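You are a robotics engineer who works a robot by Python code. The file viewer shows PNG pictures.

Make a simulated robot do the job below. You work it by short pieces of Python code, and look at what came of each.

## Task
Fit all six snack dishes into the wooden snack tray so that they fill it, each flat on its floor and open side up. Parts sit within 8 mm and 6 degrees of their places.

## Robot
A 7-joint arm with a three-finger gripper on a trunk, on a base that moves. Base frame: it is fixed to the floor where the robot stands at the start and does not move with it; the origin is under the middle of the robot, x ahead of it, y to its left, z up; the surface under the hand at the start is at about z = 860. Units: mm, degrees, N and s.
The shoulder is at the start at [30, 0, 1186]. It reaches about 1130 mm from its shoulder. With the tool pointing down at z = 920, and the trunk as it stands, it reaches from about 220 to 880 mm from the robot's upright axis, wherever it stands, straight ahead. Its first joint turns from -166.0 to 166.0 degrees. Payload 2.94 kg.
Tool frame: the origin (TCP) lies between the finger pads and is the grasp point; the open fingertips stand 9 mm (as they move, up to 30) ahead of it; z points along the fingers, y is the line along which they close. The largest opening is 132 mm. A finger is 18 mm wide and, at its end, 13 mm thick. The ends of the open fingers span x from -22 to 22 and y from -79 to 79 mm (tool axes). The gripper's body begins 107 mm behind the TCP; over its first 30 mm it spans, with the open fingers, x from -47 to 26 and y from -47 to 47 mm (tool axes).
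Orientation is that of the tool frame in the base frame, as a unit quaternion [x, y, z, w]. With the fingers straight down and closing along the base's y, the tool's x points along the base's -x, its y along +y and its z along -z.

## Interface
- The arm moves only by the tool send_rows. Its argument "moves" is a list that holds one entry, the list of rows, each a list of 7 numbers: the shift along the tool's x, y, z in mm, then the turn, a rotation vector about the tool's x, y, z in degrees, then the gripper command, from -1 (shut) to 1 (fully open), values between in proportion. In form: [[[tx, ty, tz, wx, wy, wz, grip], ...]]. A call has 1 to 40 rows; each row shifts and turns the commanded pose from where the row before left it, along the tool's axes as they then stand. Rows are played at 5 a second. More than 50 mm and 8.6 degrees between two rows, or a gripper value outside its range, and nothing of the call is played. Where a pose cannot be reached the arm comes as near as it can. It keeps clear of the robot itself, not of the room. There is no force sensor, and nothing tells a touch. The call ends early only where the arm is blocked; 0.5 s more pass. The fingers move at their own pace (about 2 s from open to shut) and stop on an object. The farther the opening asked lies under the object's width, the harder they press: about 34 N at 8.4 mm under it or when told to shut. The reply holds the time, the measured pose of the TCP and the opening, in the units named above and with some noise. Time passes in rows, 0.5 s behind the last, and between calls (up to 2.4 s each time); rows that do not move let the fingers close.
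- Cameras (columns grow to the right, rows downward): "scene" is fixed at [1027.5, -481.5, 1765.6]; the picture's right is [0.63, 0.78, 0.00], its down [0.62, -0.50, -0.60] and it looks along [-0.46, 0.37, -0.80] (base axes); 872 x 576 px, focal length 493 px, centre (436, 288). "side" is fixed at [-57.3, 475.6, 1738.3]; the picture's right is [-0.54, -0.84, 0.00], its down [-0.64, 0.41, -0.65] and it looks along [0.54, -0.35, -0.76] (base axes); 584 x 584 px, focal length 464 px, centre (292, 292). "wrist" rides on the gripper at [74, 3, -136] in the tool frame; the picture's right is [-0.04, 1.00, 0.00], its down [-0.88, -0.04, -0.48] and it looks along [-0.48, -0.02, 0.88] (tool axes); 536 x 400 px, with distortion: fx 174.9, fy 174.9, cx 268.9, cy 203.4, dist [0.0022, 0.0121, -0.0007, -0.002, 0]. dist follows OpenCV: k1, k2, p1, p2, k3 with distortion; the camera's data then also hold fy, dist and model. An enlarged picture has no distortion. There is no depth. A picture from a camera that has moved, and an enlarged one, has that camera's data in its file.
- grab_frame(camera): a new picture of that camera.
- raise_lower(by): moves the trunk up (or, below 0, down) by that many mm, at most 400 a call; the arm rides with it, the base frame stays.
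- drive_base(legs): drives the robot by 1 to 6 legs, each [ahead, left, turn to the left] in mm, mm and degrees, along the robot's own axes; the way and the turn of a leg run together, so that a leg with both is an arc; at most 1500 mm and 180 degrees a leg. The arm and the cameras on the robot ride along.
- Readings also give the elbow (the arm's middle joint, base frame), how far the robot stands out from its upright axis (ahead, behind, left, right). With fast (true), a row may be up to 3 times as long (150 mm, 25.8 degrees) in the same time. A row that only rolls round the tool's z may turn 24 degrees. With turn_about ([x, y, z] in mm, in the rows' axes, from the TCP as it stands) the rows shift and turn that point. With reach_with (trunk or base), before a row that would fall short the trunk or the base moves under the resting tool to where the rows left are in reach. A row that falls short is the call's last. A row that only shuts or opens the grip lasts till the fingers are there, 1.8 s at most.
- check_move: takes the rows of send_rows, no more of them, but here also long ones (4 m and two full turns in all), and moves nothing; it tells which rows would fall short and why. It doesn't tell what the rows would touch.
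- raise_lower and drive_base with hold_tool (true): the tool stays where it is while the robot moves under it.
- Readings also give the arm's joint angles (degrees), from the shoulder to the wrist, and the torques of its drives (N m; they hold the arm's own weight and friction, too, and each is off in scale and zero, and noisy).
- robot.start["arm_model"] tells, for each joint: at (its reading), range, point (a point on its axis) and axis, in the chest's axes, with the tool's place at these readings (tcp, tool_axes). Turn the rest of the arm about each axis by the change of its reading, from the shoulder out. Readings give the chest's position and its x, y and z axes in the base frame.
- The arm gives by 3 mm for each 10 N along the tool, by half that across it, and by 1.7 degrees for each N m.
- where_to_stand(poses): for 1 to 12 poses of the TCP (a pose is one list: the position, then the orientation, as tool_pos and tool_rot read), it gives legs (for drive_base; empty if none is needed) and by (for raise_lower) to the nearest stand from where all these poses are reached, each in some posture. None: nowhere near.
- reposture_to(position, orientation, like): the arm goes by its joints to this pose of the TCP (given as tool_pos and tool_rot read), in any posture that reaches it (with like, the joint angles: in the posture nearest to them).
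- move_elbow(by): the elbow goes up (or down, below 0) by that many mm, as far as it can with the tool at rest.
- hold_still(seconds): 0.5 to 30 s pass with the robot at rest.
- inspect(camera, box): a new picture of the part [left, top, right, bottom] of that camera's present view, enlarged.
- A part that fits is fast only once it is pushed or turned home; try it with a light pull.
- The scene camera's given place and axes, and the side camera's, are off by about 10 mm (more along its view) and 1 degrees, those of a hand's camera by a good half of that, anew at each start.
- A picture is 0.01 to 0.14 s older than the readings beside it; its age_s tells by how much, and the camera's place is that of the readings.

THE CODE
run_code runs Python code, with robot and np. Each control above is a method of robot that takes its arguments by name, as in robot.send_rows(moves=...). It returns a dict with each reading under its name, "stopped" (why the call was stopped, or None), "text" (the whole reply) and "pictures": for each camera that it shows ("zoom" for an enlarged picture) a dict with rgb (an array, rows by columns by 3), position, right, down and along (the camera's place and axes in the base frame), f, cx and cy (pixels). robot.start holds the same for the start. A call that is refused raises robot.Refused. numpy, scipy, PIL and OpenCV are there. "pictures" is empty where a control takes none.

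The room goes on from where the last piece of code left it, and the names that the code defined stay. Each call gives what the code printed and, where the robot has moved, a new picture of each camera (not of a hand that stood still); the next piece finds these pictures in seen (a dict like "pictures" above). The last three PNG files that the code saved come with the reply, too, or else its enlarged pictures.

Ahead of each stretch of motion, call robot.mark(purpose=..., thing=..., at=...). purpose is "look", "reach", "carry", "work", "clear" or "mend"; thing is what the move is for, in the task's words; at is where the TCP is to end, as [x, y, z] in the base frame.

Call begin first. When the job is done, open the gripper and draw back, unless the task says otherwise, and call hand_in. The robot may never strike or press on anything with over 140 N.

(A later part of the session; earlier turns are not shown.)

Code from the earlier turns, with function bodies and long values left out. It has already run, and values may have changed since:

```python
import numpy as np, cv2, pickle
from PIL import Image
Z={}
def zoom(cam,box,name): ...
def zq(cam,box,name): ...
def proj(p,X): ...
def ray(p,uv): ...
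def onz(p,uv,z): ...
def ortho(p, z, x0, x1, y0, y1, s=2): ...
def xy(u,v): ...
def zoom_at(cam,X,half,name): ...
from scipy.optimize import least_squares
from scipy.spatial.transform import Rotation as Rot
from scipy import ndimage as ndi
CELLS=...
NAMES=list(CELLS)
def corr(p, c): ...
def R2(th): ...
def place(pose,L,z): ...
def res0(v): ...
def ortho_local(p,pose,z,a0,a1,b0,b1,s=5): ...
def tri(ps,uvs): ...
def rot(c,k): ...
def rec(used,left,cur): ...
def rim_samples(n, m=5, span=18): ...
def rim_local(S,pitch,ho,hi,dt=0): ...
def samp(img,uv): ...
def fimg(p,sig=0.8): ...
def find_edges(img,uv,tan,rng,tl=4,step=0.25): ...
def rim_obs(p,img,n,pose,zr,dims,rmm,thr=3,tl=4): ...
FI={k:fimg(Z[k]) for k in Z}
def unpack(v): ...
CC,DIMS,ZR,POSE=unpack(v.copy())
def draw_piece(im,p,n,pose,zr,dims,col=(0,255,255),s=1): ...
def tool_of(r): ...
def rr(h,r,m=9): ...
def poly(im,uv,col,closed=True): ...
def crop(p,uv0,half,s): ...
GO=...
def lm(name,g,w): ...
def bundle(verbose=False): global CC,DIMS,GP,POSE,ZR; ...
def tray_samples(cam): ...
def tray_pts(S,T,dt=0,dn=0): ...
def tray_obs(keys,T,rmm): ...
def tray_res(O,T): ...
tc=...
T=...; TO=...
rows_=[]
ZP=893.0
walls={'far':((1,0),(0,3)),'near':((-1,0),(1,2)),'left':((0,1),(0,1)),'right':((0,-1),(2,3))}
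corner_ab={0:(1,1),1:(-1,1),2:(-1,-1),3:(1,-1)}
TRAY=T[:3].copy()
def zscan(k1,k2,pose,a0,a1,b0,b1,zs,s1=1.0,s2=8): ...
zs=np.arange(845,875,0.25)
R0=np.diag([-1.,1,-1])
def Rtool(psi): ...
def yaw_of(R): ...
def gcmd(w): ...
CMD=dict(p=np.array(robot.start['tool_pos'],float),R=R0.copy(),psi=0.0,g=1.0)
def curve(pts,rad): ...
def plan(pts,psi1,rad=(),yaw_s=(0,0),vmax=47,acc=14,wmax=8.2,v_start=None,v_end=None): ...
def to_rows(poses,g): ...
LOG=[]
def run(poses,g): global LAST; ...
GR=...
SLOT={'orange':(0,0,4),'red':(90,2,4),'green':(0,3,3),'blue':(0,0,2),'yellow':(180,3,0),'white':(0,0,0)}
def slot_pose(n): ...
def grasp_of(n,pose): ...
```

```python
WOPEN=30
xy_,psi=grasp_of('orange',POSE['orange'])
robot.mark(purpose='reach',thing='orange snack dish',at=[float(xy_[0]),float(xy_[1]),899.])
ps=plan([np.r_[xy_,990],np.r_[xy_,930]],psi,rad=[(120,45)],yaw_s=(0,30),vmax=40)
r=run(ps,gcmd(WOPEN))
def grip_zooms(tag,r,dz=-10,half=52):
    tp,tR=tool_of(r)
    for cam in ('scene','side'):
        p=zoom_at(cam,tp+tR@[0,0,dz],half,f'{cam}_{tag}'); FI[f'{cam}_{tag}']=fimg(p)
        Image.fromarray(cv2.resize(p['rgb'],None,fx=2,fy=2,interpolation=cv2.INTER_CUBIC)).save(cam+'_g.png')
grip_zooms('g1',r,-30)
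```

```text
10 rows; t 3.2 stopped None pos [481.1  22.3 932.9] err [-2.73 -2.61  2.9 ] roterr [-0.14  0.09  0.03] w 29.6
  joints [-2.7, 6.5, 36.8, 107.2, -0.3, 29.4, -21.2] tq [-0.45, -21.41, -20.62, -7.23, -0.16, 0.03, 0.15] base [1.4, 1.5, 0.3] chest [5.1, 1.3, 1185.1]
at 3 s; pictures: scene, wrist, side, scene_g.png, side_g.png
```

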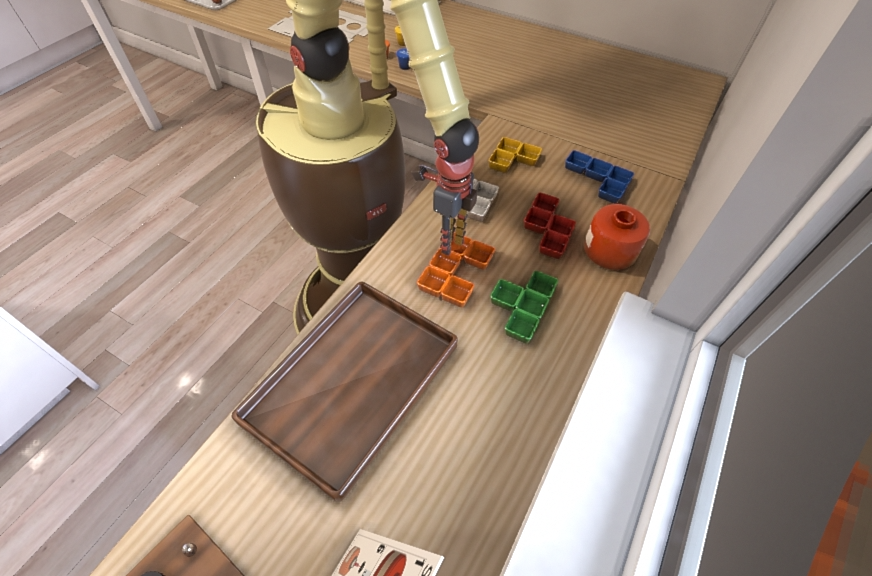

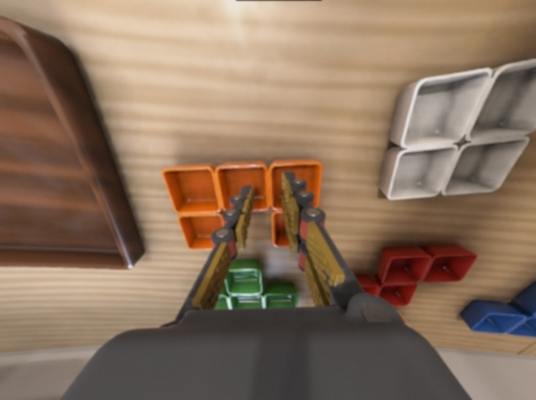

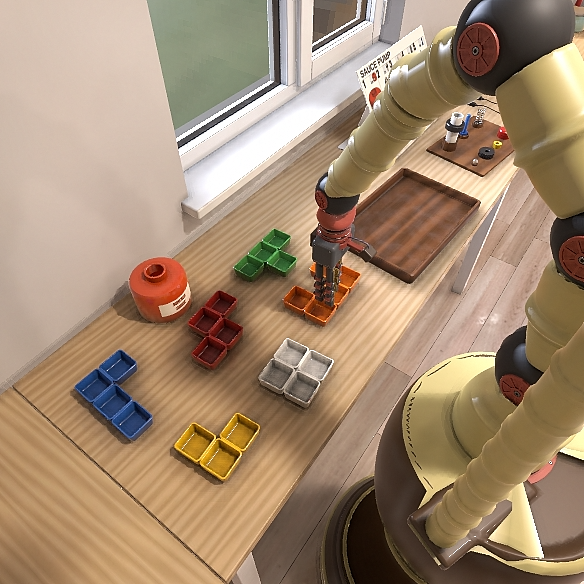

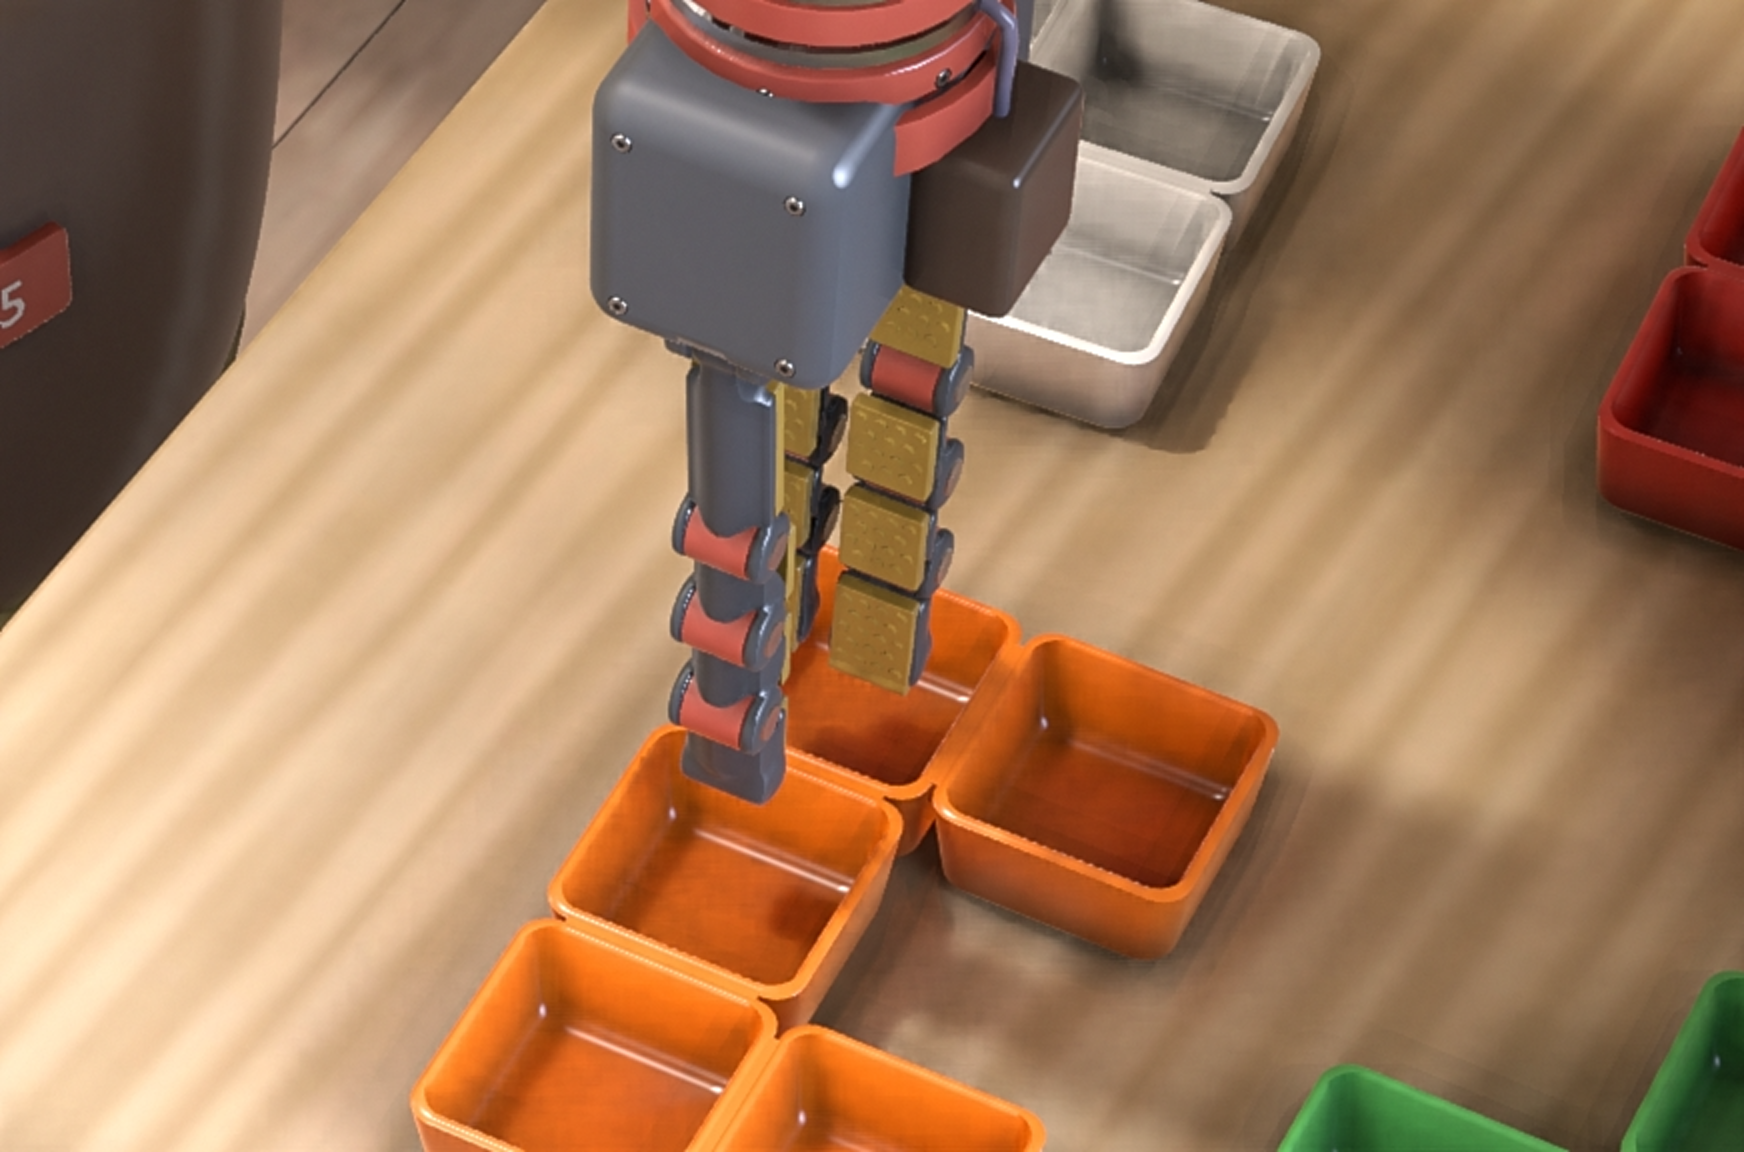

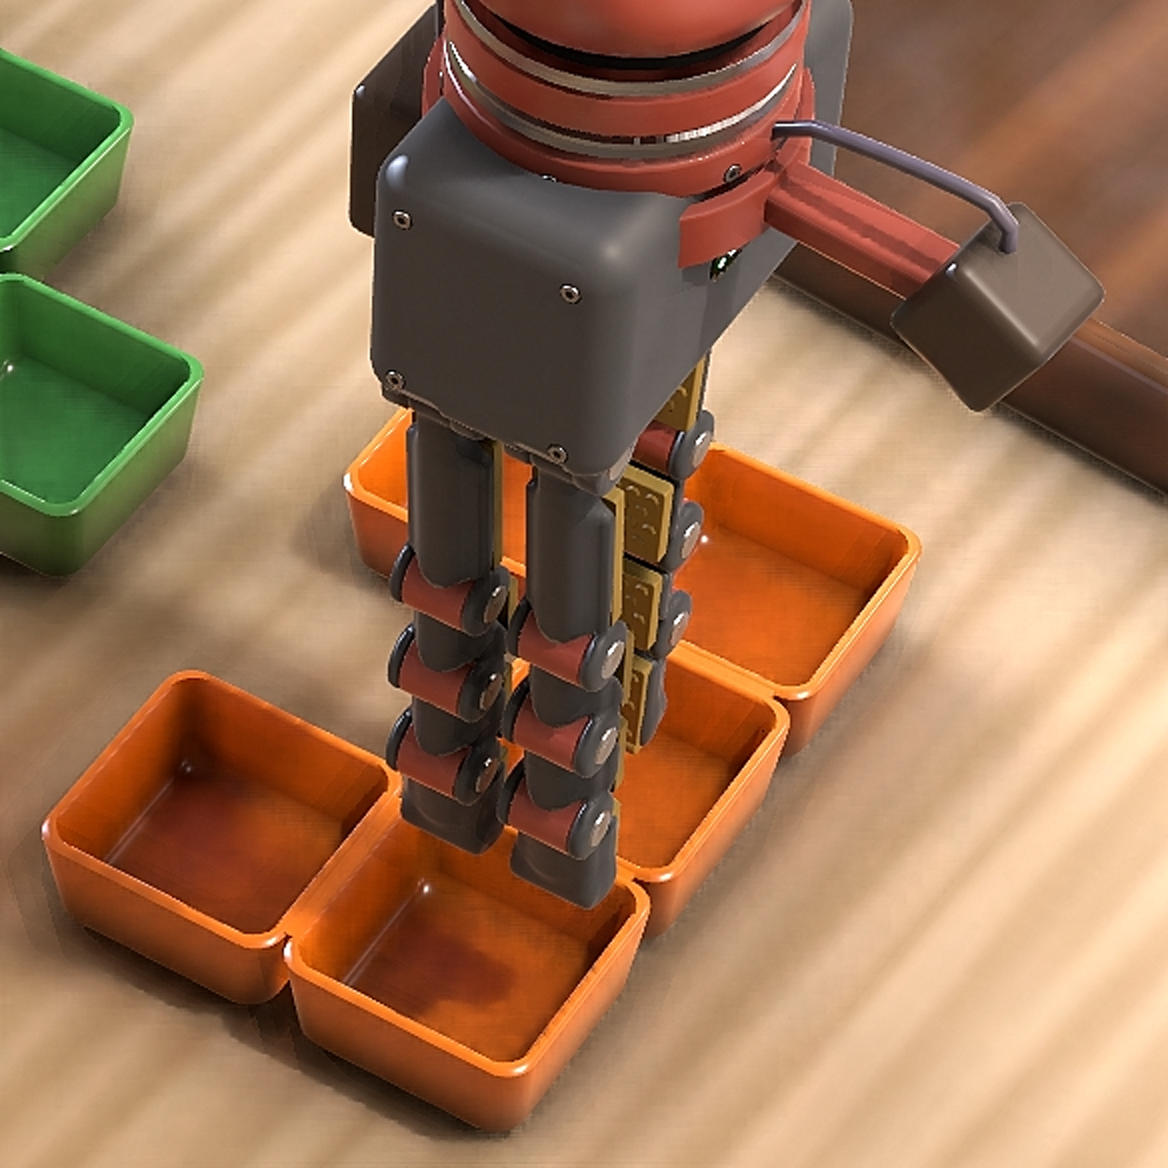

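```python
r1=LAST
print(r1['text'])
rc=robot.check_move(moves=[[[0,0,0,0,0,0,CMD['g']]]]); print({k:v for k,v in rc.items() if k!='pictures'})
print(seen['wrist']['position'],r1['pictures'].get('wrist',{}).get('position'),Z['scene_g1']['age_s'])
GO.append(dict(tool=tool_of(r1),w0=[27.,20.],open=False,obs=[
 ('scene_g1','scene',{'scr_-_+_1':(621.5,143.5),'scr_-_-_1':(794.5,206.5),'scr_-_+_0':(617,305.5),'scr_-_-_0':(784.5,368),'pad_d_-1_+':(830,666),'pad_d_-1_-':(906,695)},2),
 ('side_g1','side',{'scr_+_-_1':(402.5,219),'scr_+_+_1':(570,294),'scr_+_-_0':(394,381),'scr_+_+_0':(557.5,454.5),'cap_d_+_0':(613,659),'cap_d_+_1':(606,744),'cap_d_+_2':(600,828),
  'cap_s_+_0':(700,450),'cap_s_+_1':(690,539),'cap_s_+_2':(679,628),'pad_s_0_+':(635,753)},2)]))
CC_old={k:v.copy() for k,v in CC.items()}
bundle(True)
```

```text
t: 3.2
tool_pos: [481.1, 22.3, 932.9]
tool_rot: [-0.21, 0.978, -0.001, -0.001]
width: 29.6
joint angles: [-2.7, 6.5, 36.8, 107.2, -0.3, 29.4, -21.2]
joint torques: [-0.45, -21.41, -20.62, -7.23, -0.16, 0.03, 0.15]
elbow: [237.0, 9.5, 1543.8]
joints allow a turn about the tool's z of: [190.0, -150.0]
trunk travel left (down, up): [-250.0, 290.0]
robot x, y, heading: [1.4, 1.5, 0.3]
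stands out: [536.0, 270.0, 276.0, 270.0]
chest position: [5.1, 1.3, 1185.1]
chest axes: [[1.0, 0.0, -0.0038], [0.0, 1.0, -0.001], [0.0038, 0.001, 1.0]]
{'stopped': None, 'text': 'every row is in reach', 'every row is in reach': ''}
[ 413.    -6.3 1069.4] None 0.096
scene_g0 cap_s_-_0 [-0.18 -0.11]
scene_g0 cap_s_-_1 [ 0.62 -0.16]
scene_g0 cap_s_-_2 [-0.28  0.43]
scene_g0 cap_d_-_0 [-0.   -0.36]
scene_g0 cap_d_-_1 [-0.06 -0.89]
scene_g0 cap_d_-_2 [0.02 0.23]
scene_g0 pad_d_1_+ [-0.13  0.67]
scene_g0 pad_d_1_- [-0.24  0.72]
scene_g0 pad_d_-1_+ [ 0.35 -0.35]
scene_g0 pad_d_-1_- [0.02 0.22]
scene_g0 scr_-_+_0 [0.16 0.19]
scene_g0 scr_-_-_0 [0.06 0.6 ]
side_g0 cap_d_+_0 [-0.46  0.17]
side_g0 cap_d_+_1 [0.06 0.47]
side_g0 cap_d_+_2 [ 0.57 -0.38]
side_g0 cap_s_+_0 [-0.7   0.88]
side_g0 cap_s_+_1 [ 0.19 -0.18]
side_g0 cap_s_+_2 [ 0.51 -0.31]
side_g0 pad_s_0_- [0.18 0.69]
side_g0 pad_s_0_+ [-0.24 -1.13]
side_g0 scr_+_+_1 [-0.6   0.07]
side_g0 scr_+_-_0 [-0.21 -0.43]
side_g0 scr_+_+_0 [ 0.63 -0.28]
scene_g1 scr_-_+_1 [-0.22 -0.32]
scene_g1 scr_-_-_1 [-0.19 -0.17]
scene_g1 scr_-_+_0 [0.11 0.21]
scene_g1 scr_-_-_0 [0.04 0.29]
scene_g1 pad_d_-1_+ [-1.08 -0.91]
scene_g1 pad_d_-1_- [-0.11 -0.26]
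side_g1 scr_+_-_1 [-0.24  0.42]
side_g1 scr_+_+_1 [-0.03 -0.  ]
side_g1 scr_+_-_0 [ 0.54 -0.37]
side_g1 scr_+_+_0 [-0.05 -0.21]
side_g1 cap_d_+_0 [ 0.17 -0.2 ]
side_g1 cap_d_+_1 [0.18 0.69]
side_g1 cap_d_+_2 [ 0.04 -0.01]
side_g1 cap_s_+_0 [ 0.08 -0.63]
side_g1 cap_s_+_1 [-0.43  0.45]
side_g1 cap_s_+_2 [-0.39 -0.07]
side_g1 pad_s_0_+ [0.29 0.11]
G 0 [78.83 -0.05 -0.37 -0.16  0.09 -0.03 -0.14 -0.12]
G 1 [27.35 20.99  0.35  0.18 -0.08 -0.09  0.07 -0.04]
{'scene': array([ 4.99,  7.11, -4.1 , -0.42,  0.64, -0.39]), 'side': array([ 6.34,  0.61, 10.19,  0.09, -0.2 , -0.12])} [60.01 29.48 26.62] 886.0043064419807 [0.11 0.06 0.05 0.69]
[  10.16   13.06  -71.71  -45.65  -19.69    9.04   11.84   17.     46.37 -119.38 -159.56    0.53    0.68]
green [705.18  69.27  23.26] [0.47 0.45 0.11]
orange [495.55  -2.85  24.14] [0.29 0.3  0.1 ]
red [532.64 265.73  25.65] [0.4  0.42 0.11]
white [352.6  146.6   26.99] [0.35 0.35 0.11]
yellow [283.97 405.38  25.85] [0.65 0.71 0.12]
blue [445.15 515.32  19.08] [0.73 0.81 0.11]
at 3 s; pictures: scene, wrist, side
```

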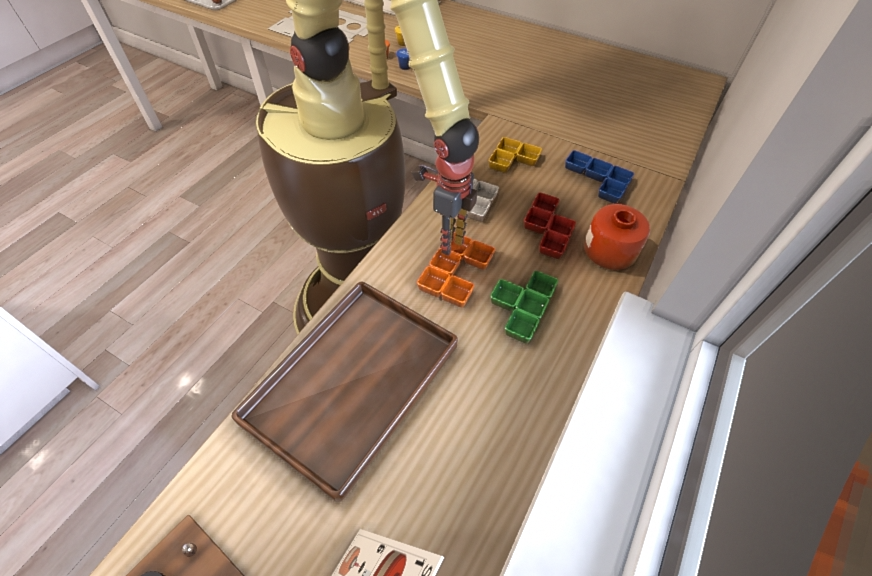

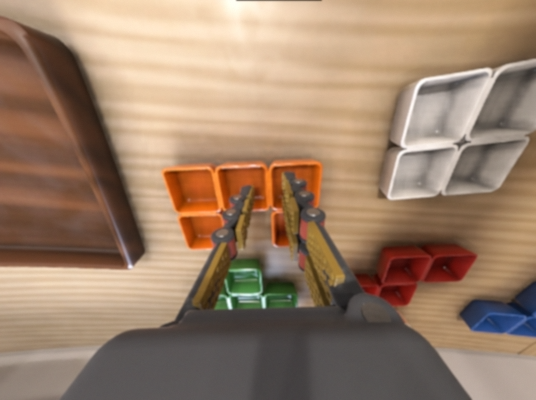

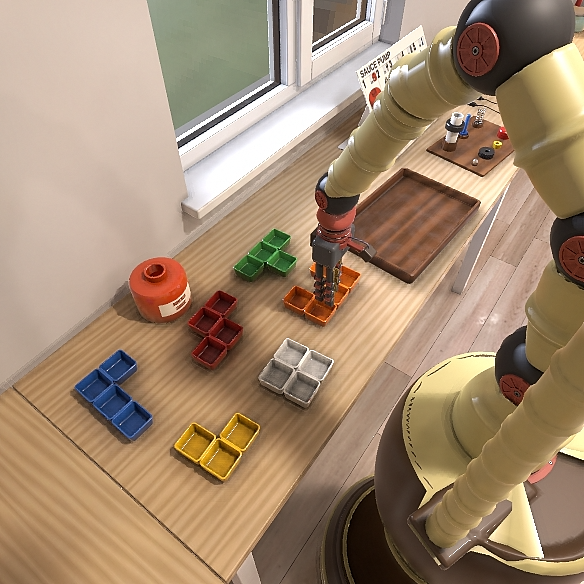

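```python
def refit_tray():
    # carry the tray pose over to the present camera calibration through its edge observations
    global T,TRAY
    s=least_squares(lambda T_:np.r_[np.concatenate(tray_res(TO,T_))/0.2,(T_[6]-T_[7]+3.18)/.2],T,loss='cauchy'); T=s.x
    TRAY=T[:3].copy(); TRAY[:2]+=R2(T[2])@[0,1.05]; print('T',T,'TRAY',TRAY)
refit_tray()
print('floor',zscan(('sc_tray','scene'),('sd_tray','side'),TRAY,-90,90,-140,140,np.arange(865,871,.1)),'table',zscan(('sc_pieces','scene'),('sd_pieces','side'),[380,30,24],-25,25,-25,25,np.arange(857,864,.1),.7,3))
CMD['p']=tool_of(r1)[0]+GO[1]['w'][2:5]
ZG=899.0
xy_,psi=grasp_of('orange',POSE['orange'])
robot.mark(purpose='reach',thing='orange snack dish',at=[float(xy_[0]),float(xy_[1]),ZG])
ps=plan([np.r_[xy_,920],np.r_[xy_,ZG]],psi,rad=[(8,4)],yaw_s=(0,20),vmax=14,acc=8)
r=run(ps+[ps[-1]],[gcmd(WOPEN)]*len(ps)+[-1])
grip_zooms('g2',r,-30)
```

```text
T [ 606.15 -333.8    17.04  122.16  183.29    9.07  890.3   893.4 ] TRAY [ 605.84 -332.8    17.04]
floor (np.float64(867.9000000000007), np.float32(0.97)) table (np.float64(860.4000000000008), np.float32(0.97))
6 rows; t 5.5 stopped None pos [482.9  24.1 897.8] err [-0.38 -0.43 -1.2 ] roterr [0.11 0.02 0.21] w 10.6
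  joints [-2.8, 9.8, 38.9, 105.8, 0.4, 25.3, -21.7] tq [-0.13, -22.6, -20.53, -6.26, -0.08, 0.07, 0.0] base [1.4, 1.5, 0.3] chest [5.4, 1.4, 1185.0]
at 6 s; pictures: scene, wrist, side, scene_g.png, side_g.png
```

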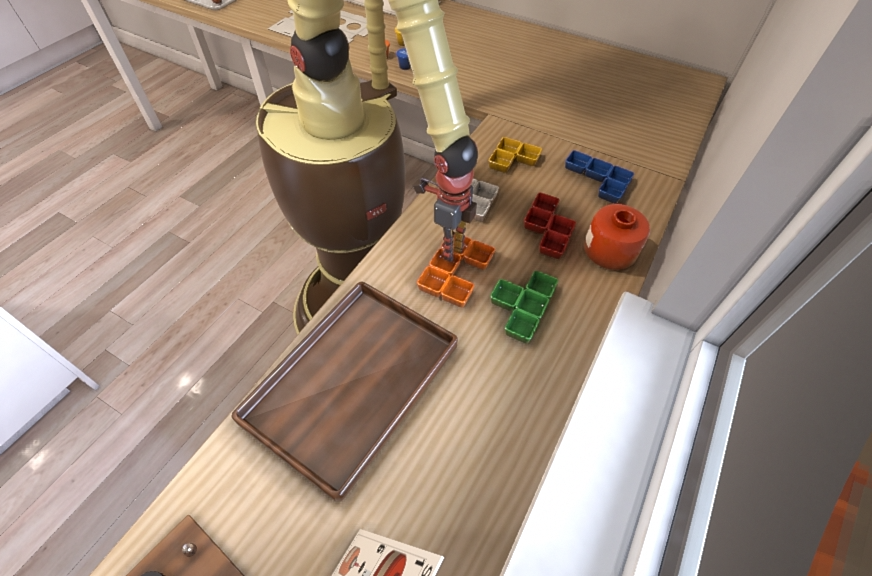

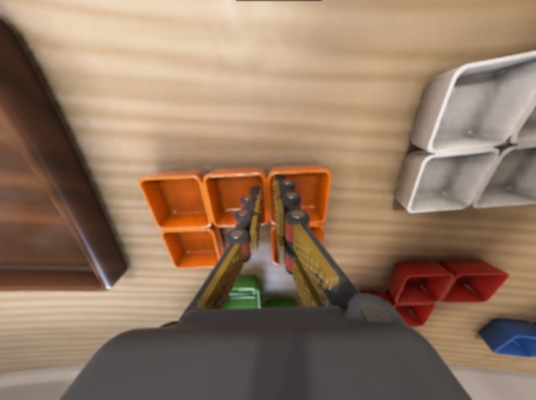

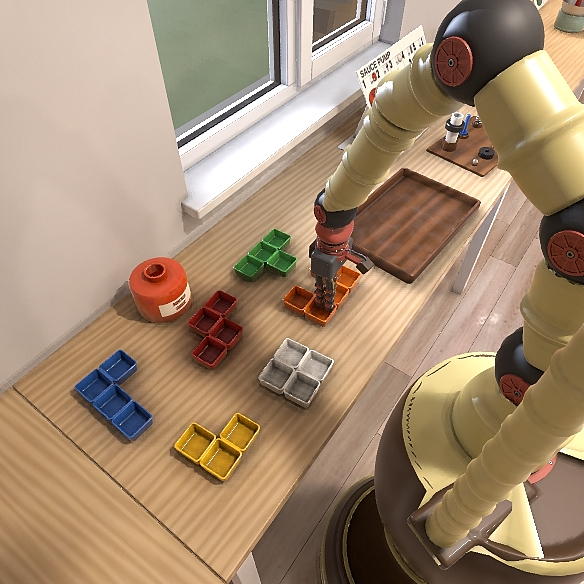

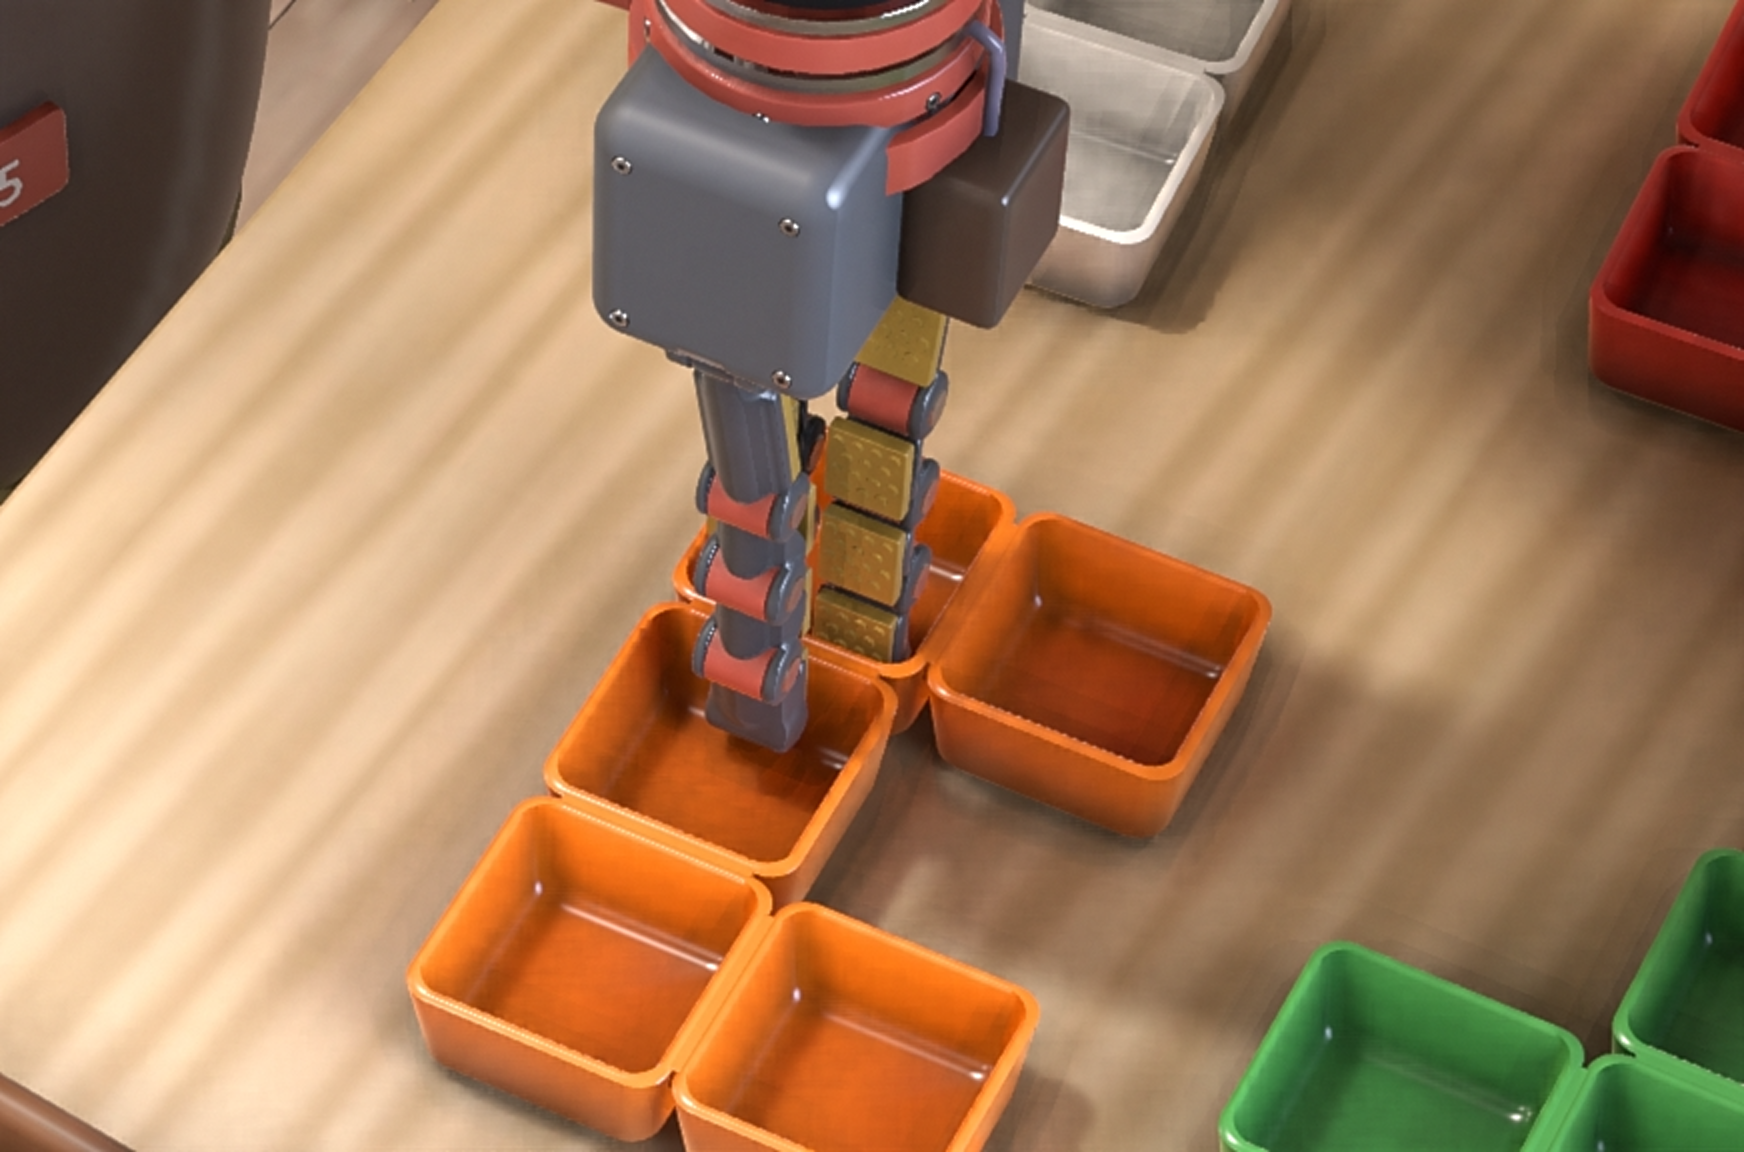

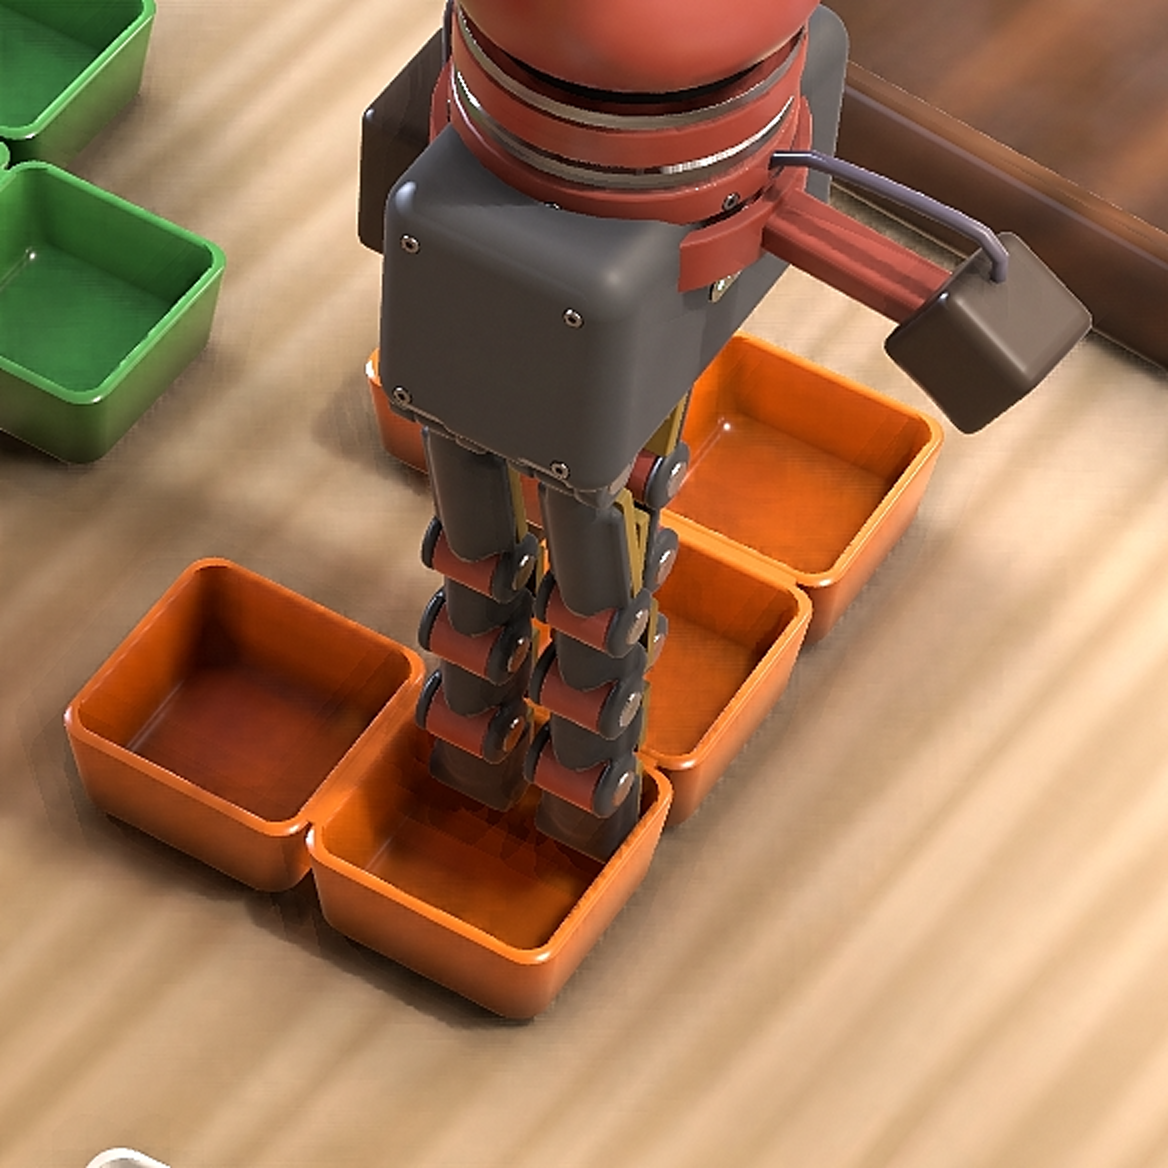

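```python
def p6(q,L):
    # q: x,y,z of cell (0,0) rim centre, yaw, tilt about base x, tilt about base y
    R=Rot.from_rotvec(np.radians([q[4],q[5],0])).as_matrix()@Rot.from_euler('z',q[3],degrees=True).as_matrix()
    L=np.asarray(L,float)
    if L.shape[-1]==2: L=np.concatenate([L,np.zeros(L.shape[:-1]+(1,))],-1)
    return L@R.T+np.asarray(q[:3])
def colmask(rgb,n):
    hsv=cv2.cvtColor(rgb,cv2.COLOR_RGB2HSV).astype(float); h,s,v=hsv[...,0]*2,hsv[...,1]/255,hsv[...,2]/255
    if n=='orange': return (h>15)&(h<38)&(s>0.58)&(v>0.6)
    if n=='red': return ((h<12)|(h>345))&(s>0.55)&(v>0.3)
    if n=='green': return (h>85)&(h<150)&(s>0.3)&(v>0.2)
    if n=='blue': return (h>200)&(h<240)&(s>0.4)&(v>0.25)
    if n=='yellow': return (h>36)&(h<56)&(s>0.65)&(v>0.4)
    if n=='white': return (s<0.2)&(v>0.75)
RS7={n:rim_samples(n,7,19) for n in NAMES}
def fit6(n,keys,q0,search=3.0,tilt_sd=3.0,z_sd=10,show=None,quiet=False):
    S=RS7[n]; q=np.array(q0,float); q0=q.copy()
    ps=[corr(Z[k],CC[c]) for k,c in keys]
    for k,c in keys:
        if k not in FI: FI[k]=fimg(Z[k])
    ms=[cv2.GaussianBlur(colmask(Z[k]['rgb'],n).astype(np.float32),(0,0),1) for k,c in keys]
    L=rim_local(S,*DIMS); Lt=rim_local(S,*DIMS,dt=1); Ln=rim_local(S,DIMS[0],DIMS[1]+1,DIMS[2]+1); Lm=rim_local(S,DIMS[0],28.05,28.05)
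    if search>0:
        gs=[]
        for (k,c),m in zip(keys,ms):
            I=cv2.GaussianBlur(FI[k],(0,0),1.0); gx=cv2.Sobel(I,cv2.CV_32F,1,0)/8; gy=cv2.Sobel(I,cv2.CV_32F,0,1)/8
            gs.append(np.concatenate([gx,gy],-1))
        def score(q):
            tot=0
            for p,g,m in zip(ps,gs,ms):
                uv=proj(p,p6(q,L)); t=proj(p,p6(q,Lt))-uv; t/=np.linalg.norm(t,axis=1,keepdims=True)
                ij=np.clip(uv.astype(int),0,[g.shape[1]-1,g.shape[0]-1]); G=g[ij[:,1],ij[:,0]]
                im=np.clip(proj(p,p6(q,Lm)).astype(int),0,[g.shape[1]-1,g.shape[0]-1])
                e=np.linalg.norm(G[:,:3]*-t[:,1:2]+G[:,3:]*t[:,0:1],axis=1)
                tot+=(np.minimum(e,10)*m[im[:,1],im[:,0]]).sum()
            return tot
        gr=np.arange(-search,search+.01,0.75); best=(-1,None)
        for dx in gr:
            for dy in gr:
                for dz in gr[::2]:
                    qq=q+[dx,dy,dz,0,0,0]; sc=score(qq)
                    if sc>best[0]: best=(sc,qq)
        q=best[1]
    for rmm in (2.0,1.6,1.3,1.3,1.0,0.8):
        O=[]
        for (k,c),p,m in zip(keys,ps,ms):
            uv=proj(p,p6(q,L)); t=proj(p,p6(q,Lt))-uv; t/=np.linalg.norm(t,axis=1,keepdims=True)
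            dn=proj(p,p6(q,Ln))-uv; sc=np.abs(dn[:,0]*-t[:,1]+dn[:,1]*t[:,0])
            e,nr,g,ok=find_edges(FI[k],uv,t,rmm*sc,tl=4)
            ok&=(g>3)&(samp(m,proj(p,p6(q,Lm))[:,None,:])[:,0,0]>0.5)
            O.append((p,L[ok],e[ok],nr[ok]))
        def res(q):
            r=np.concatenate([((proj(p,p6(q,l))-e)*nr).sum(1) for p,l,e,nr in O])/0.6
            return np.r_[np.sign(r)*np.sqrt(np.log1p(r*r)),(q[4:6]-q0[4:6])/tilt_sd,(q[2]-q0[2])/z_sd]
        s=least_squares(res,q); q=s.x
    sd=np.sqrt(np.diag(np.linalg.inv(s.jac.T@s.jac)))
    if not quiet: print(n,'q',q,'sd',sd,'n',[len(o[1]) for o in O],'med',round(float(np.median(np.abs(s.fun))),2))
    if show:
        ims=[]
        for p in ps:
            im=cv2.resize(p['rgb'],None,fx=1.3,fy=1.3,interpolation=cv2.INTER_CUBIC)
            for c in CELLS[n]:
                for h,r_ in ((DIMS[1],8),(DIMS[2],5.2)): poly(im,proj(p,p6(q,rr(h,r_)+np.array(c)*DIMS[0]))*1.3,(0,255,255))
            ims.append(im[:748])
        Image.fromarray(np.hstack(ims)).save(show)
    return q
def piece_zooms(n,q,tag,half=52):
    c=p6(q,(np.array(CELLS[n]).min(0)+np.array(CELLS[n]).max(0))/2*60)
    keys=[]
    for cam in ('scene','side'):
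        zoom_at(cam,c,half,f'{cam}_{tag}'); FI[f'{cam}_{tag}']=fimg(Z[f'{cam}_{tag}']); keys.append((f'{cam}_{tag}',cam))
    return keys
def q_of(pose,z): return np.array([pose[0],pose[1],z,pose[2],0,0])
q0=q_of(POSE['orange'],ZR); print(q0)
qg=fit6('orange',piece_zooms('orange',q0,'o_gr'),q0,search=1.5,show='a.png')
```

```text
[495.55  -2.85 886.    24.14   0.     0.  ]
orange q [495.63  -2.9  886.04  24.13  -0.12   0.06] sd [0.03 0.04 0.05 0.02 0.04 0.07] n [174, 116] med 0.53
at 6 s; pictures: a.png
```

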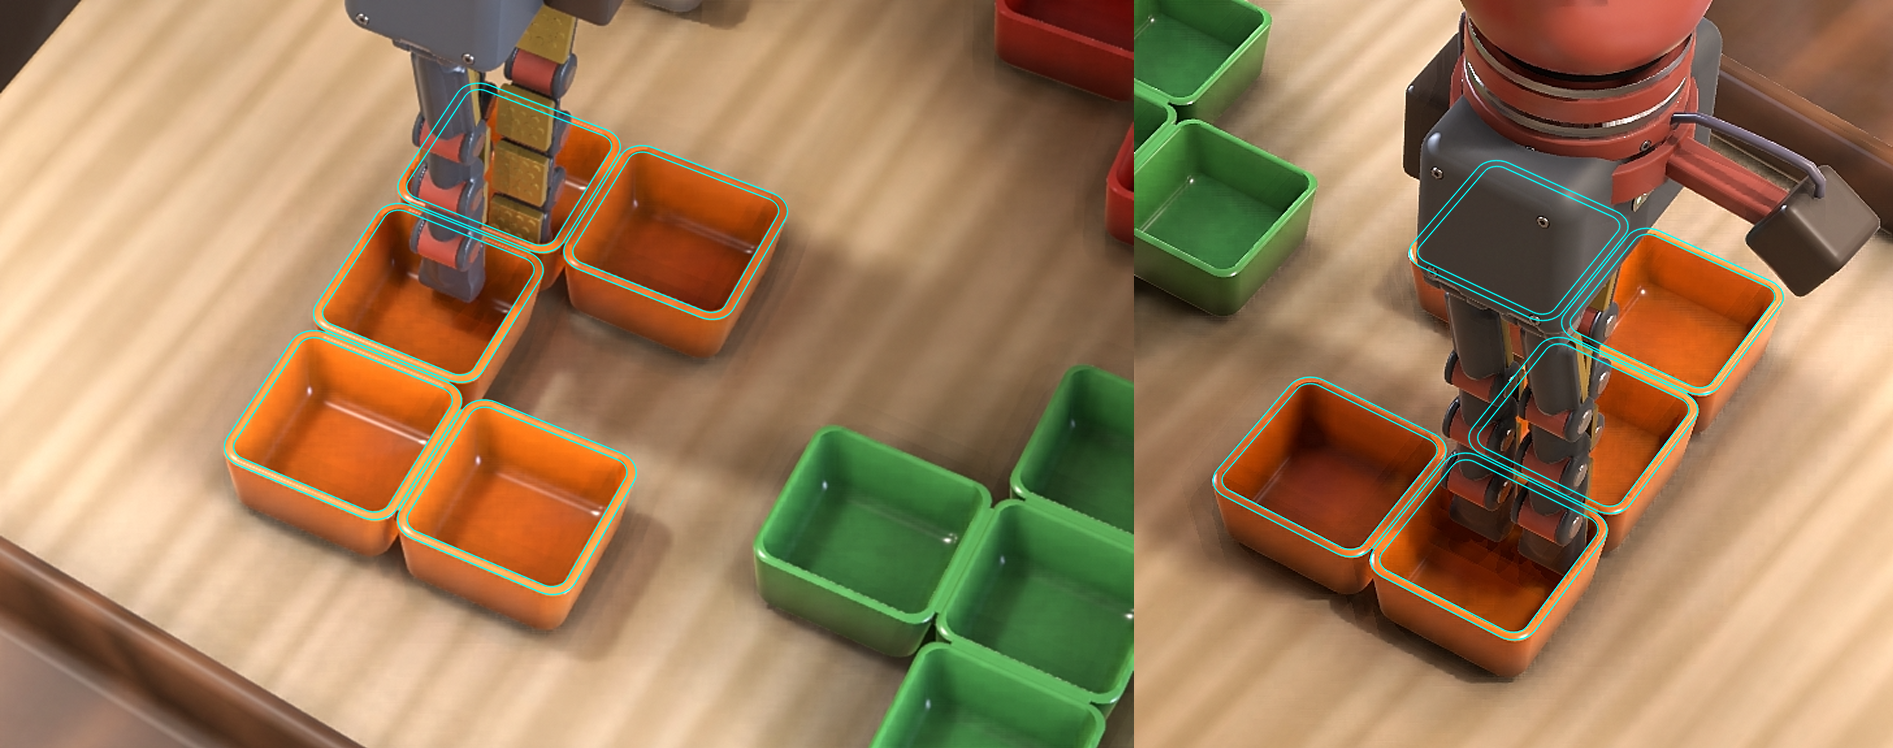

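```python
ZH=942.; ZC=968.
xy1,psi1=grasp_of('orange',slot_pose('orange'))
robot.mark(purpose='carry',thing='orange snack dish',at=[float(xy1[0]),float(xy1[1]),906.5])
p0=CMD['p'].copy()
ps=plan([np.r_[p0[:2],ZC],np.r_[xy1,ZC],np.r_[xy1,ZH]],psi1,rad=[(40,50),(60,20)],yaw_s=(45,25),vmax=42,acc=11)
r=run(ps,-1)
q0=q_of(slot_pose('orange'),ZR+ZH-ZG); print(q0)
KH=piece_zooms('orange',q0,'o_hov',56)
qh=fit6('orange',KH,q0,search=4.5,show='a.png')
```

```text
13 rows; t 9.3 stopped None pos [ 484.5 -243.1  941.3] err [-0.1   1.33 -0.7 ] roterr [ 0.02 -0.11  0.21] w 0.0
  joints [28.4, 13.0, 33.9, 98.3, 0.3, 34.6, -45.9] tq [-0.24, -25.91, -22.07, -7.7, -0.15, 0.01, 0.09] base [1.4, 1.5, 0.3] chest [3.9, -1.0, 1186.3]
[ 493.4  -273.12  929.     17.04    0.      0.  ]
Traceback (most recent call last):
  File "code21", line 10, in <module>
    qh=fit6('orange',KH,q0,search=4.5,show='a.png')
  File "code20", line 57, in fit6
    sd=np.sqrt(np.diag(np.linalg.inv(s.jac.T@s.jac)))
                       ~~~~~~~~~~~~~^^^^^^^^^^^^^^^
numpy.linalg.LinAlgError: Singular matrix
at 9 s; pictures: scene, wrist, side, 073_zoom.png, 074_zoom.png
```

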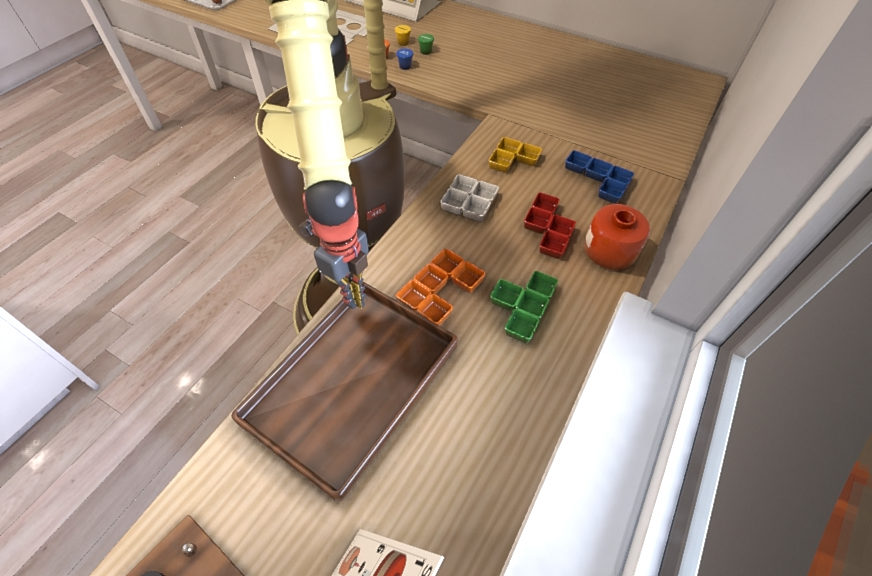

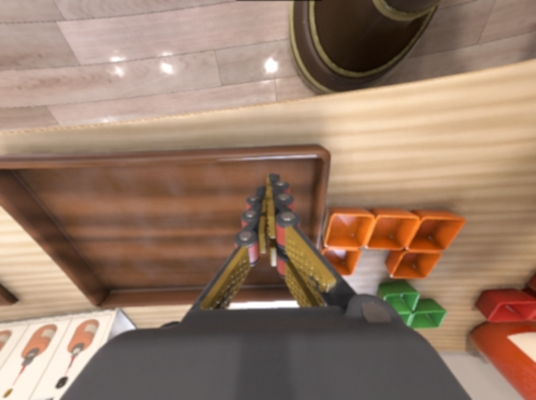

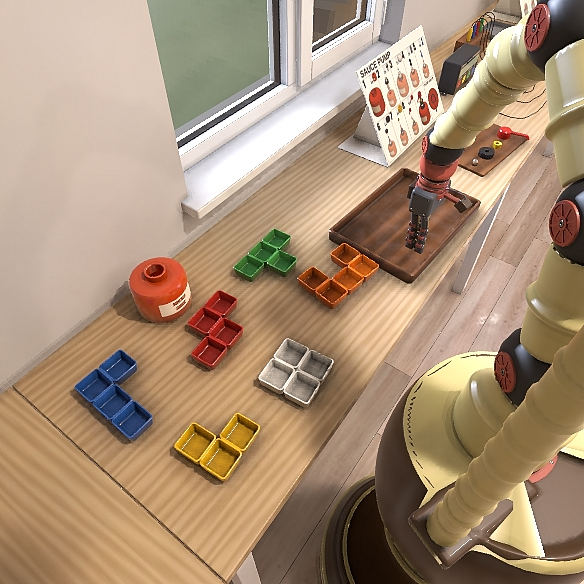

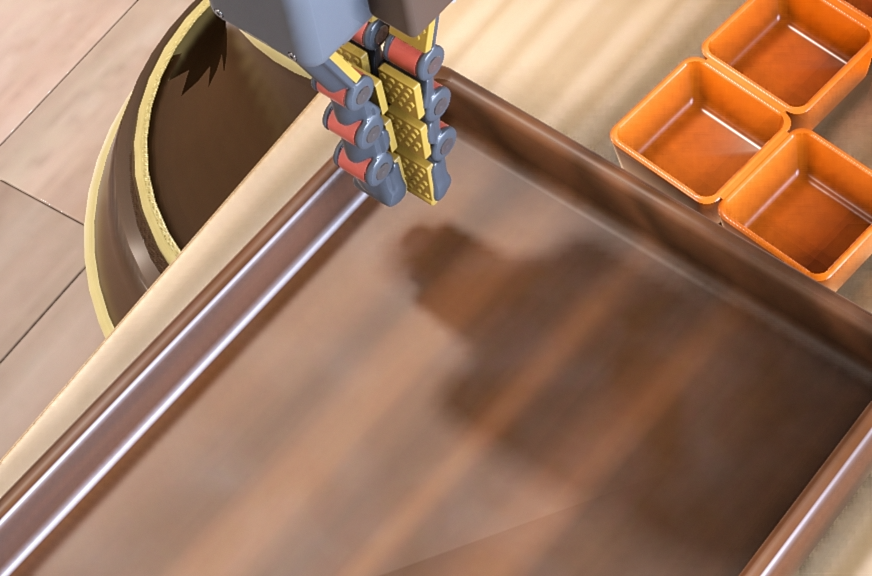

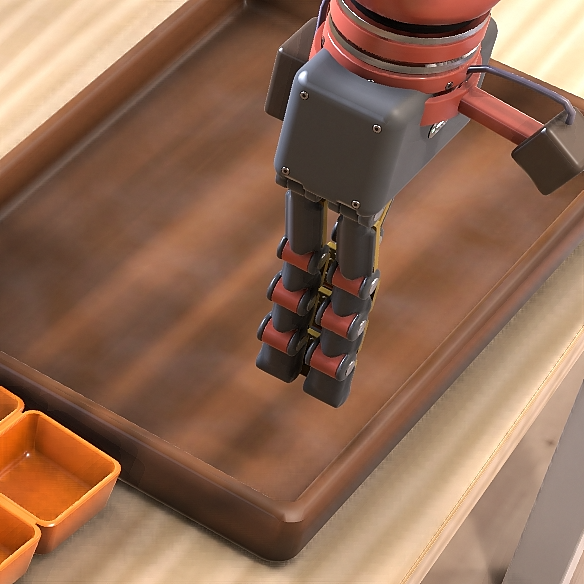

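```python
r3=LAST
pp=corr(seen['scene'],CC['scene'])
A=onz(pp,[448,261],ZR);B=onz(pp,[412,294],ZR); print(A,B)
th=np.degrees(np.arctan2(*(A-B)[[1,0]]))-90
q0=np.r_[(A+B)/2,th,0,0]; print(q0)
K=piece_zooms('orange',q0,'o_drop',56)
qd=fit6('orange',K,q0,search=6,show='a.png')
def tray_check(tag):
    keys=[]
    for k in range(4):
        for cam in ('scene','side'):
            zoom_at(cam,tc[k]*0.85+0.15*tc.mean(0)-[0,0,10],49,f'{cam}_{tag}{k}'); FI.pop(f'{cam}_{tag}{k}',None); keys.append((f'{cam}_{tag}{k}',cam))
    T2=T.copy()
    for rmm in (3,2,1.5):
        O=tray_obs(keys,T2,rmm)
        for o in O:
            m=o['S'][:,3]==0
            for k in ('S','e','nr','sc'): o[k]=o[k][m]
        s=least_squares(lambda x:np.concatenate(tray_res(O,np.r_[x,T[3:]]))/0.15,T2[:3],loss='cauchy'); T2[:3]=s.x
    print('tray shift',T2[:3]-T[:3],'n',len(s.fun),'med',np.median(np.abs(s.fun))*0.15)
    return T2
T2=tray_check('tb')
```

```text
[500.69   0.85 886.  ] [ 523.51 -120.69  886.  ]
[512.1  -59.92 886.    10.63   0.     0.  ]
orange q [512.88 -59.09 885.91  12.23  -0.03  -0.04] sd [0.03 0.03 0.04 0.02 0.03 0.05] n [194, 222] med 0.52
tray shift [ 0.01 -0.13 -0.02] n 173 med 0.049502855187801696
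at 9 s; pictures: a.png
```

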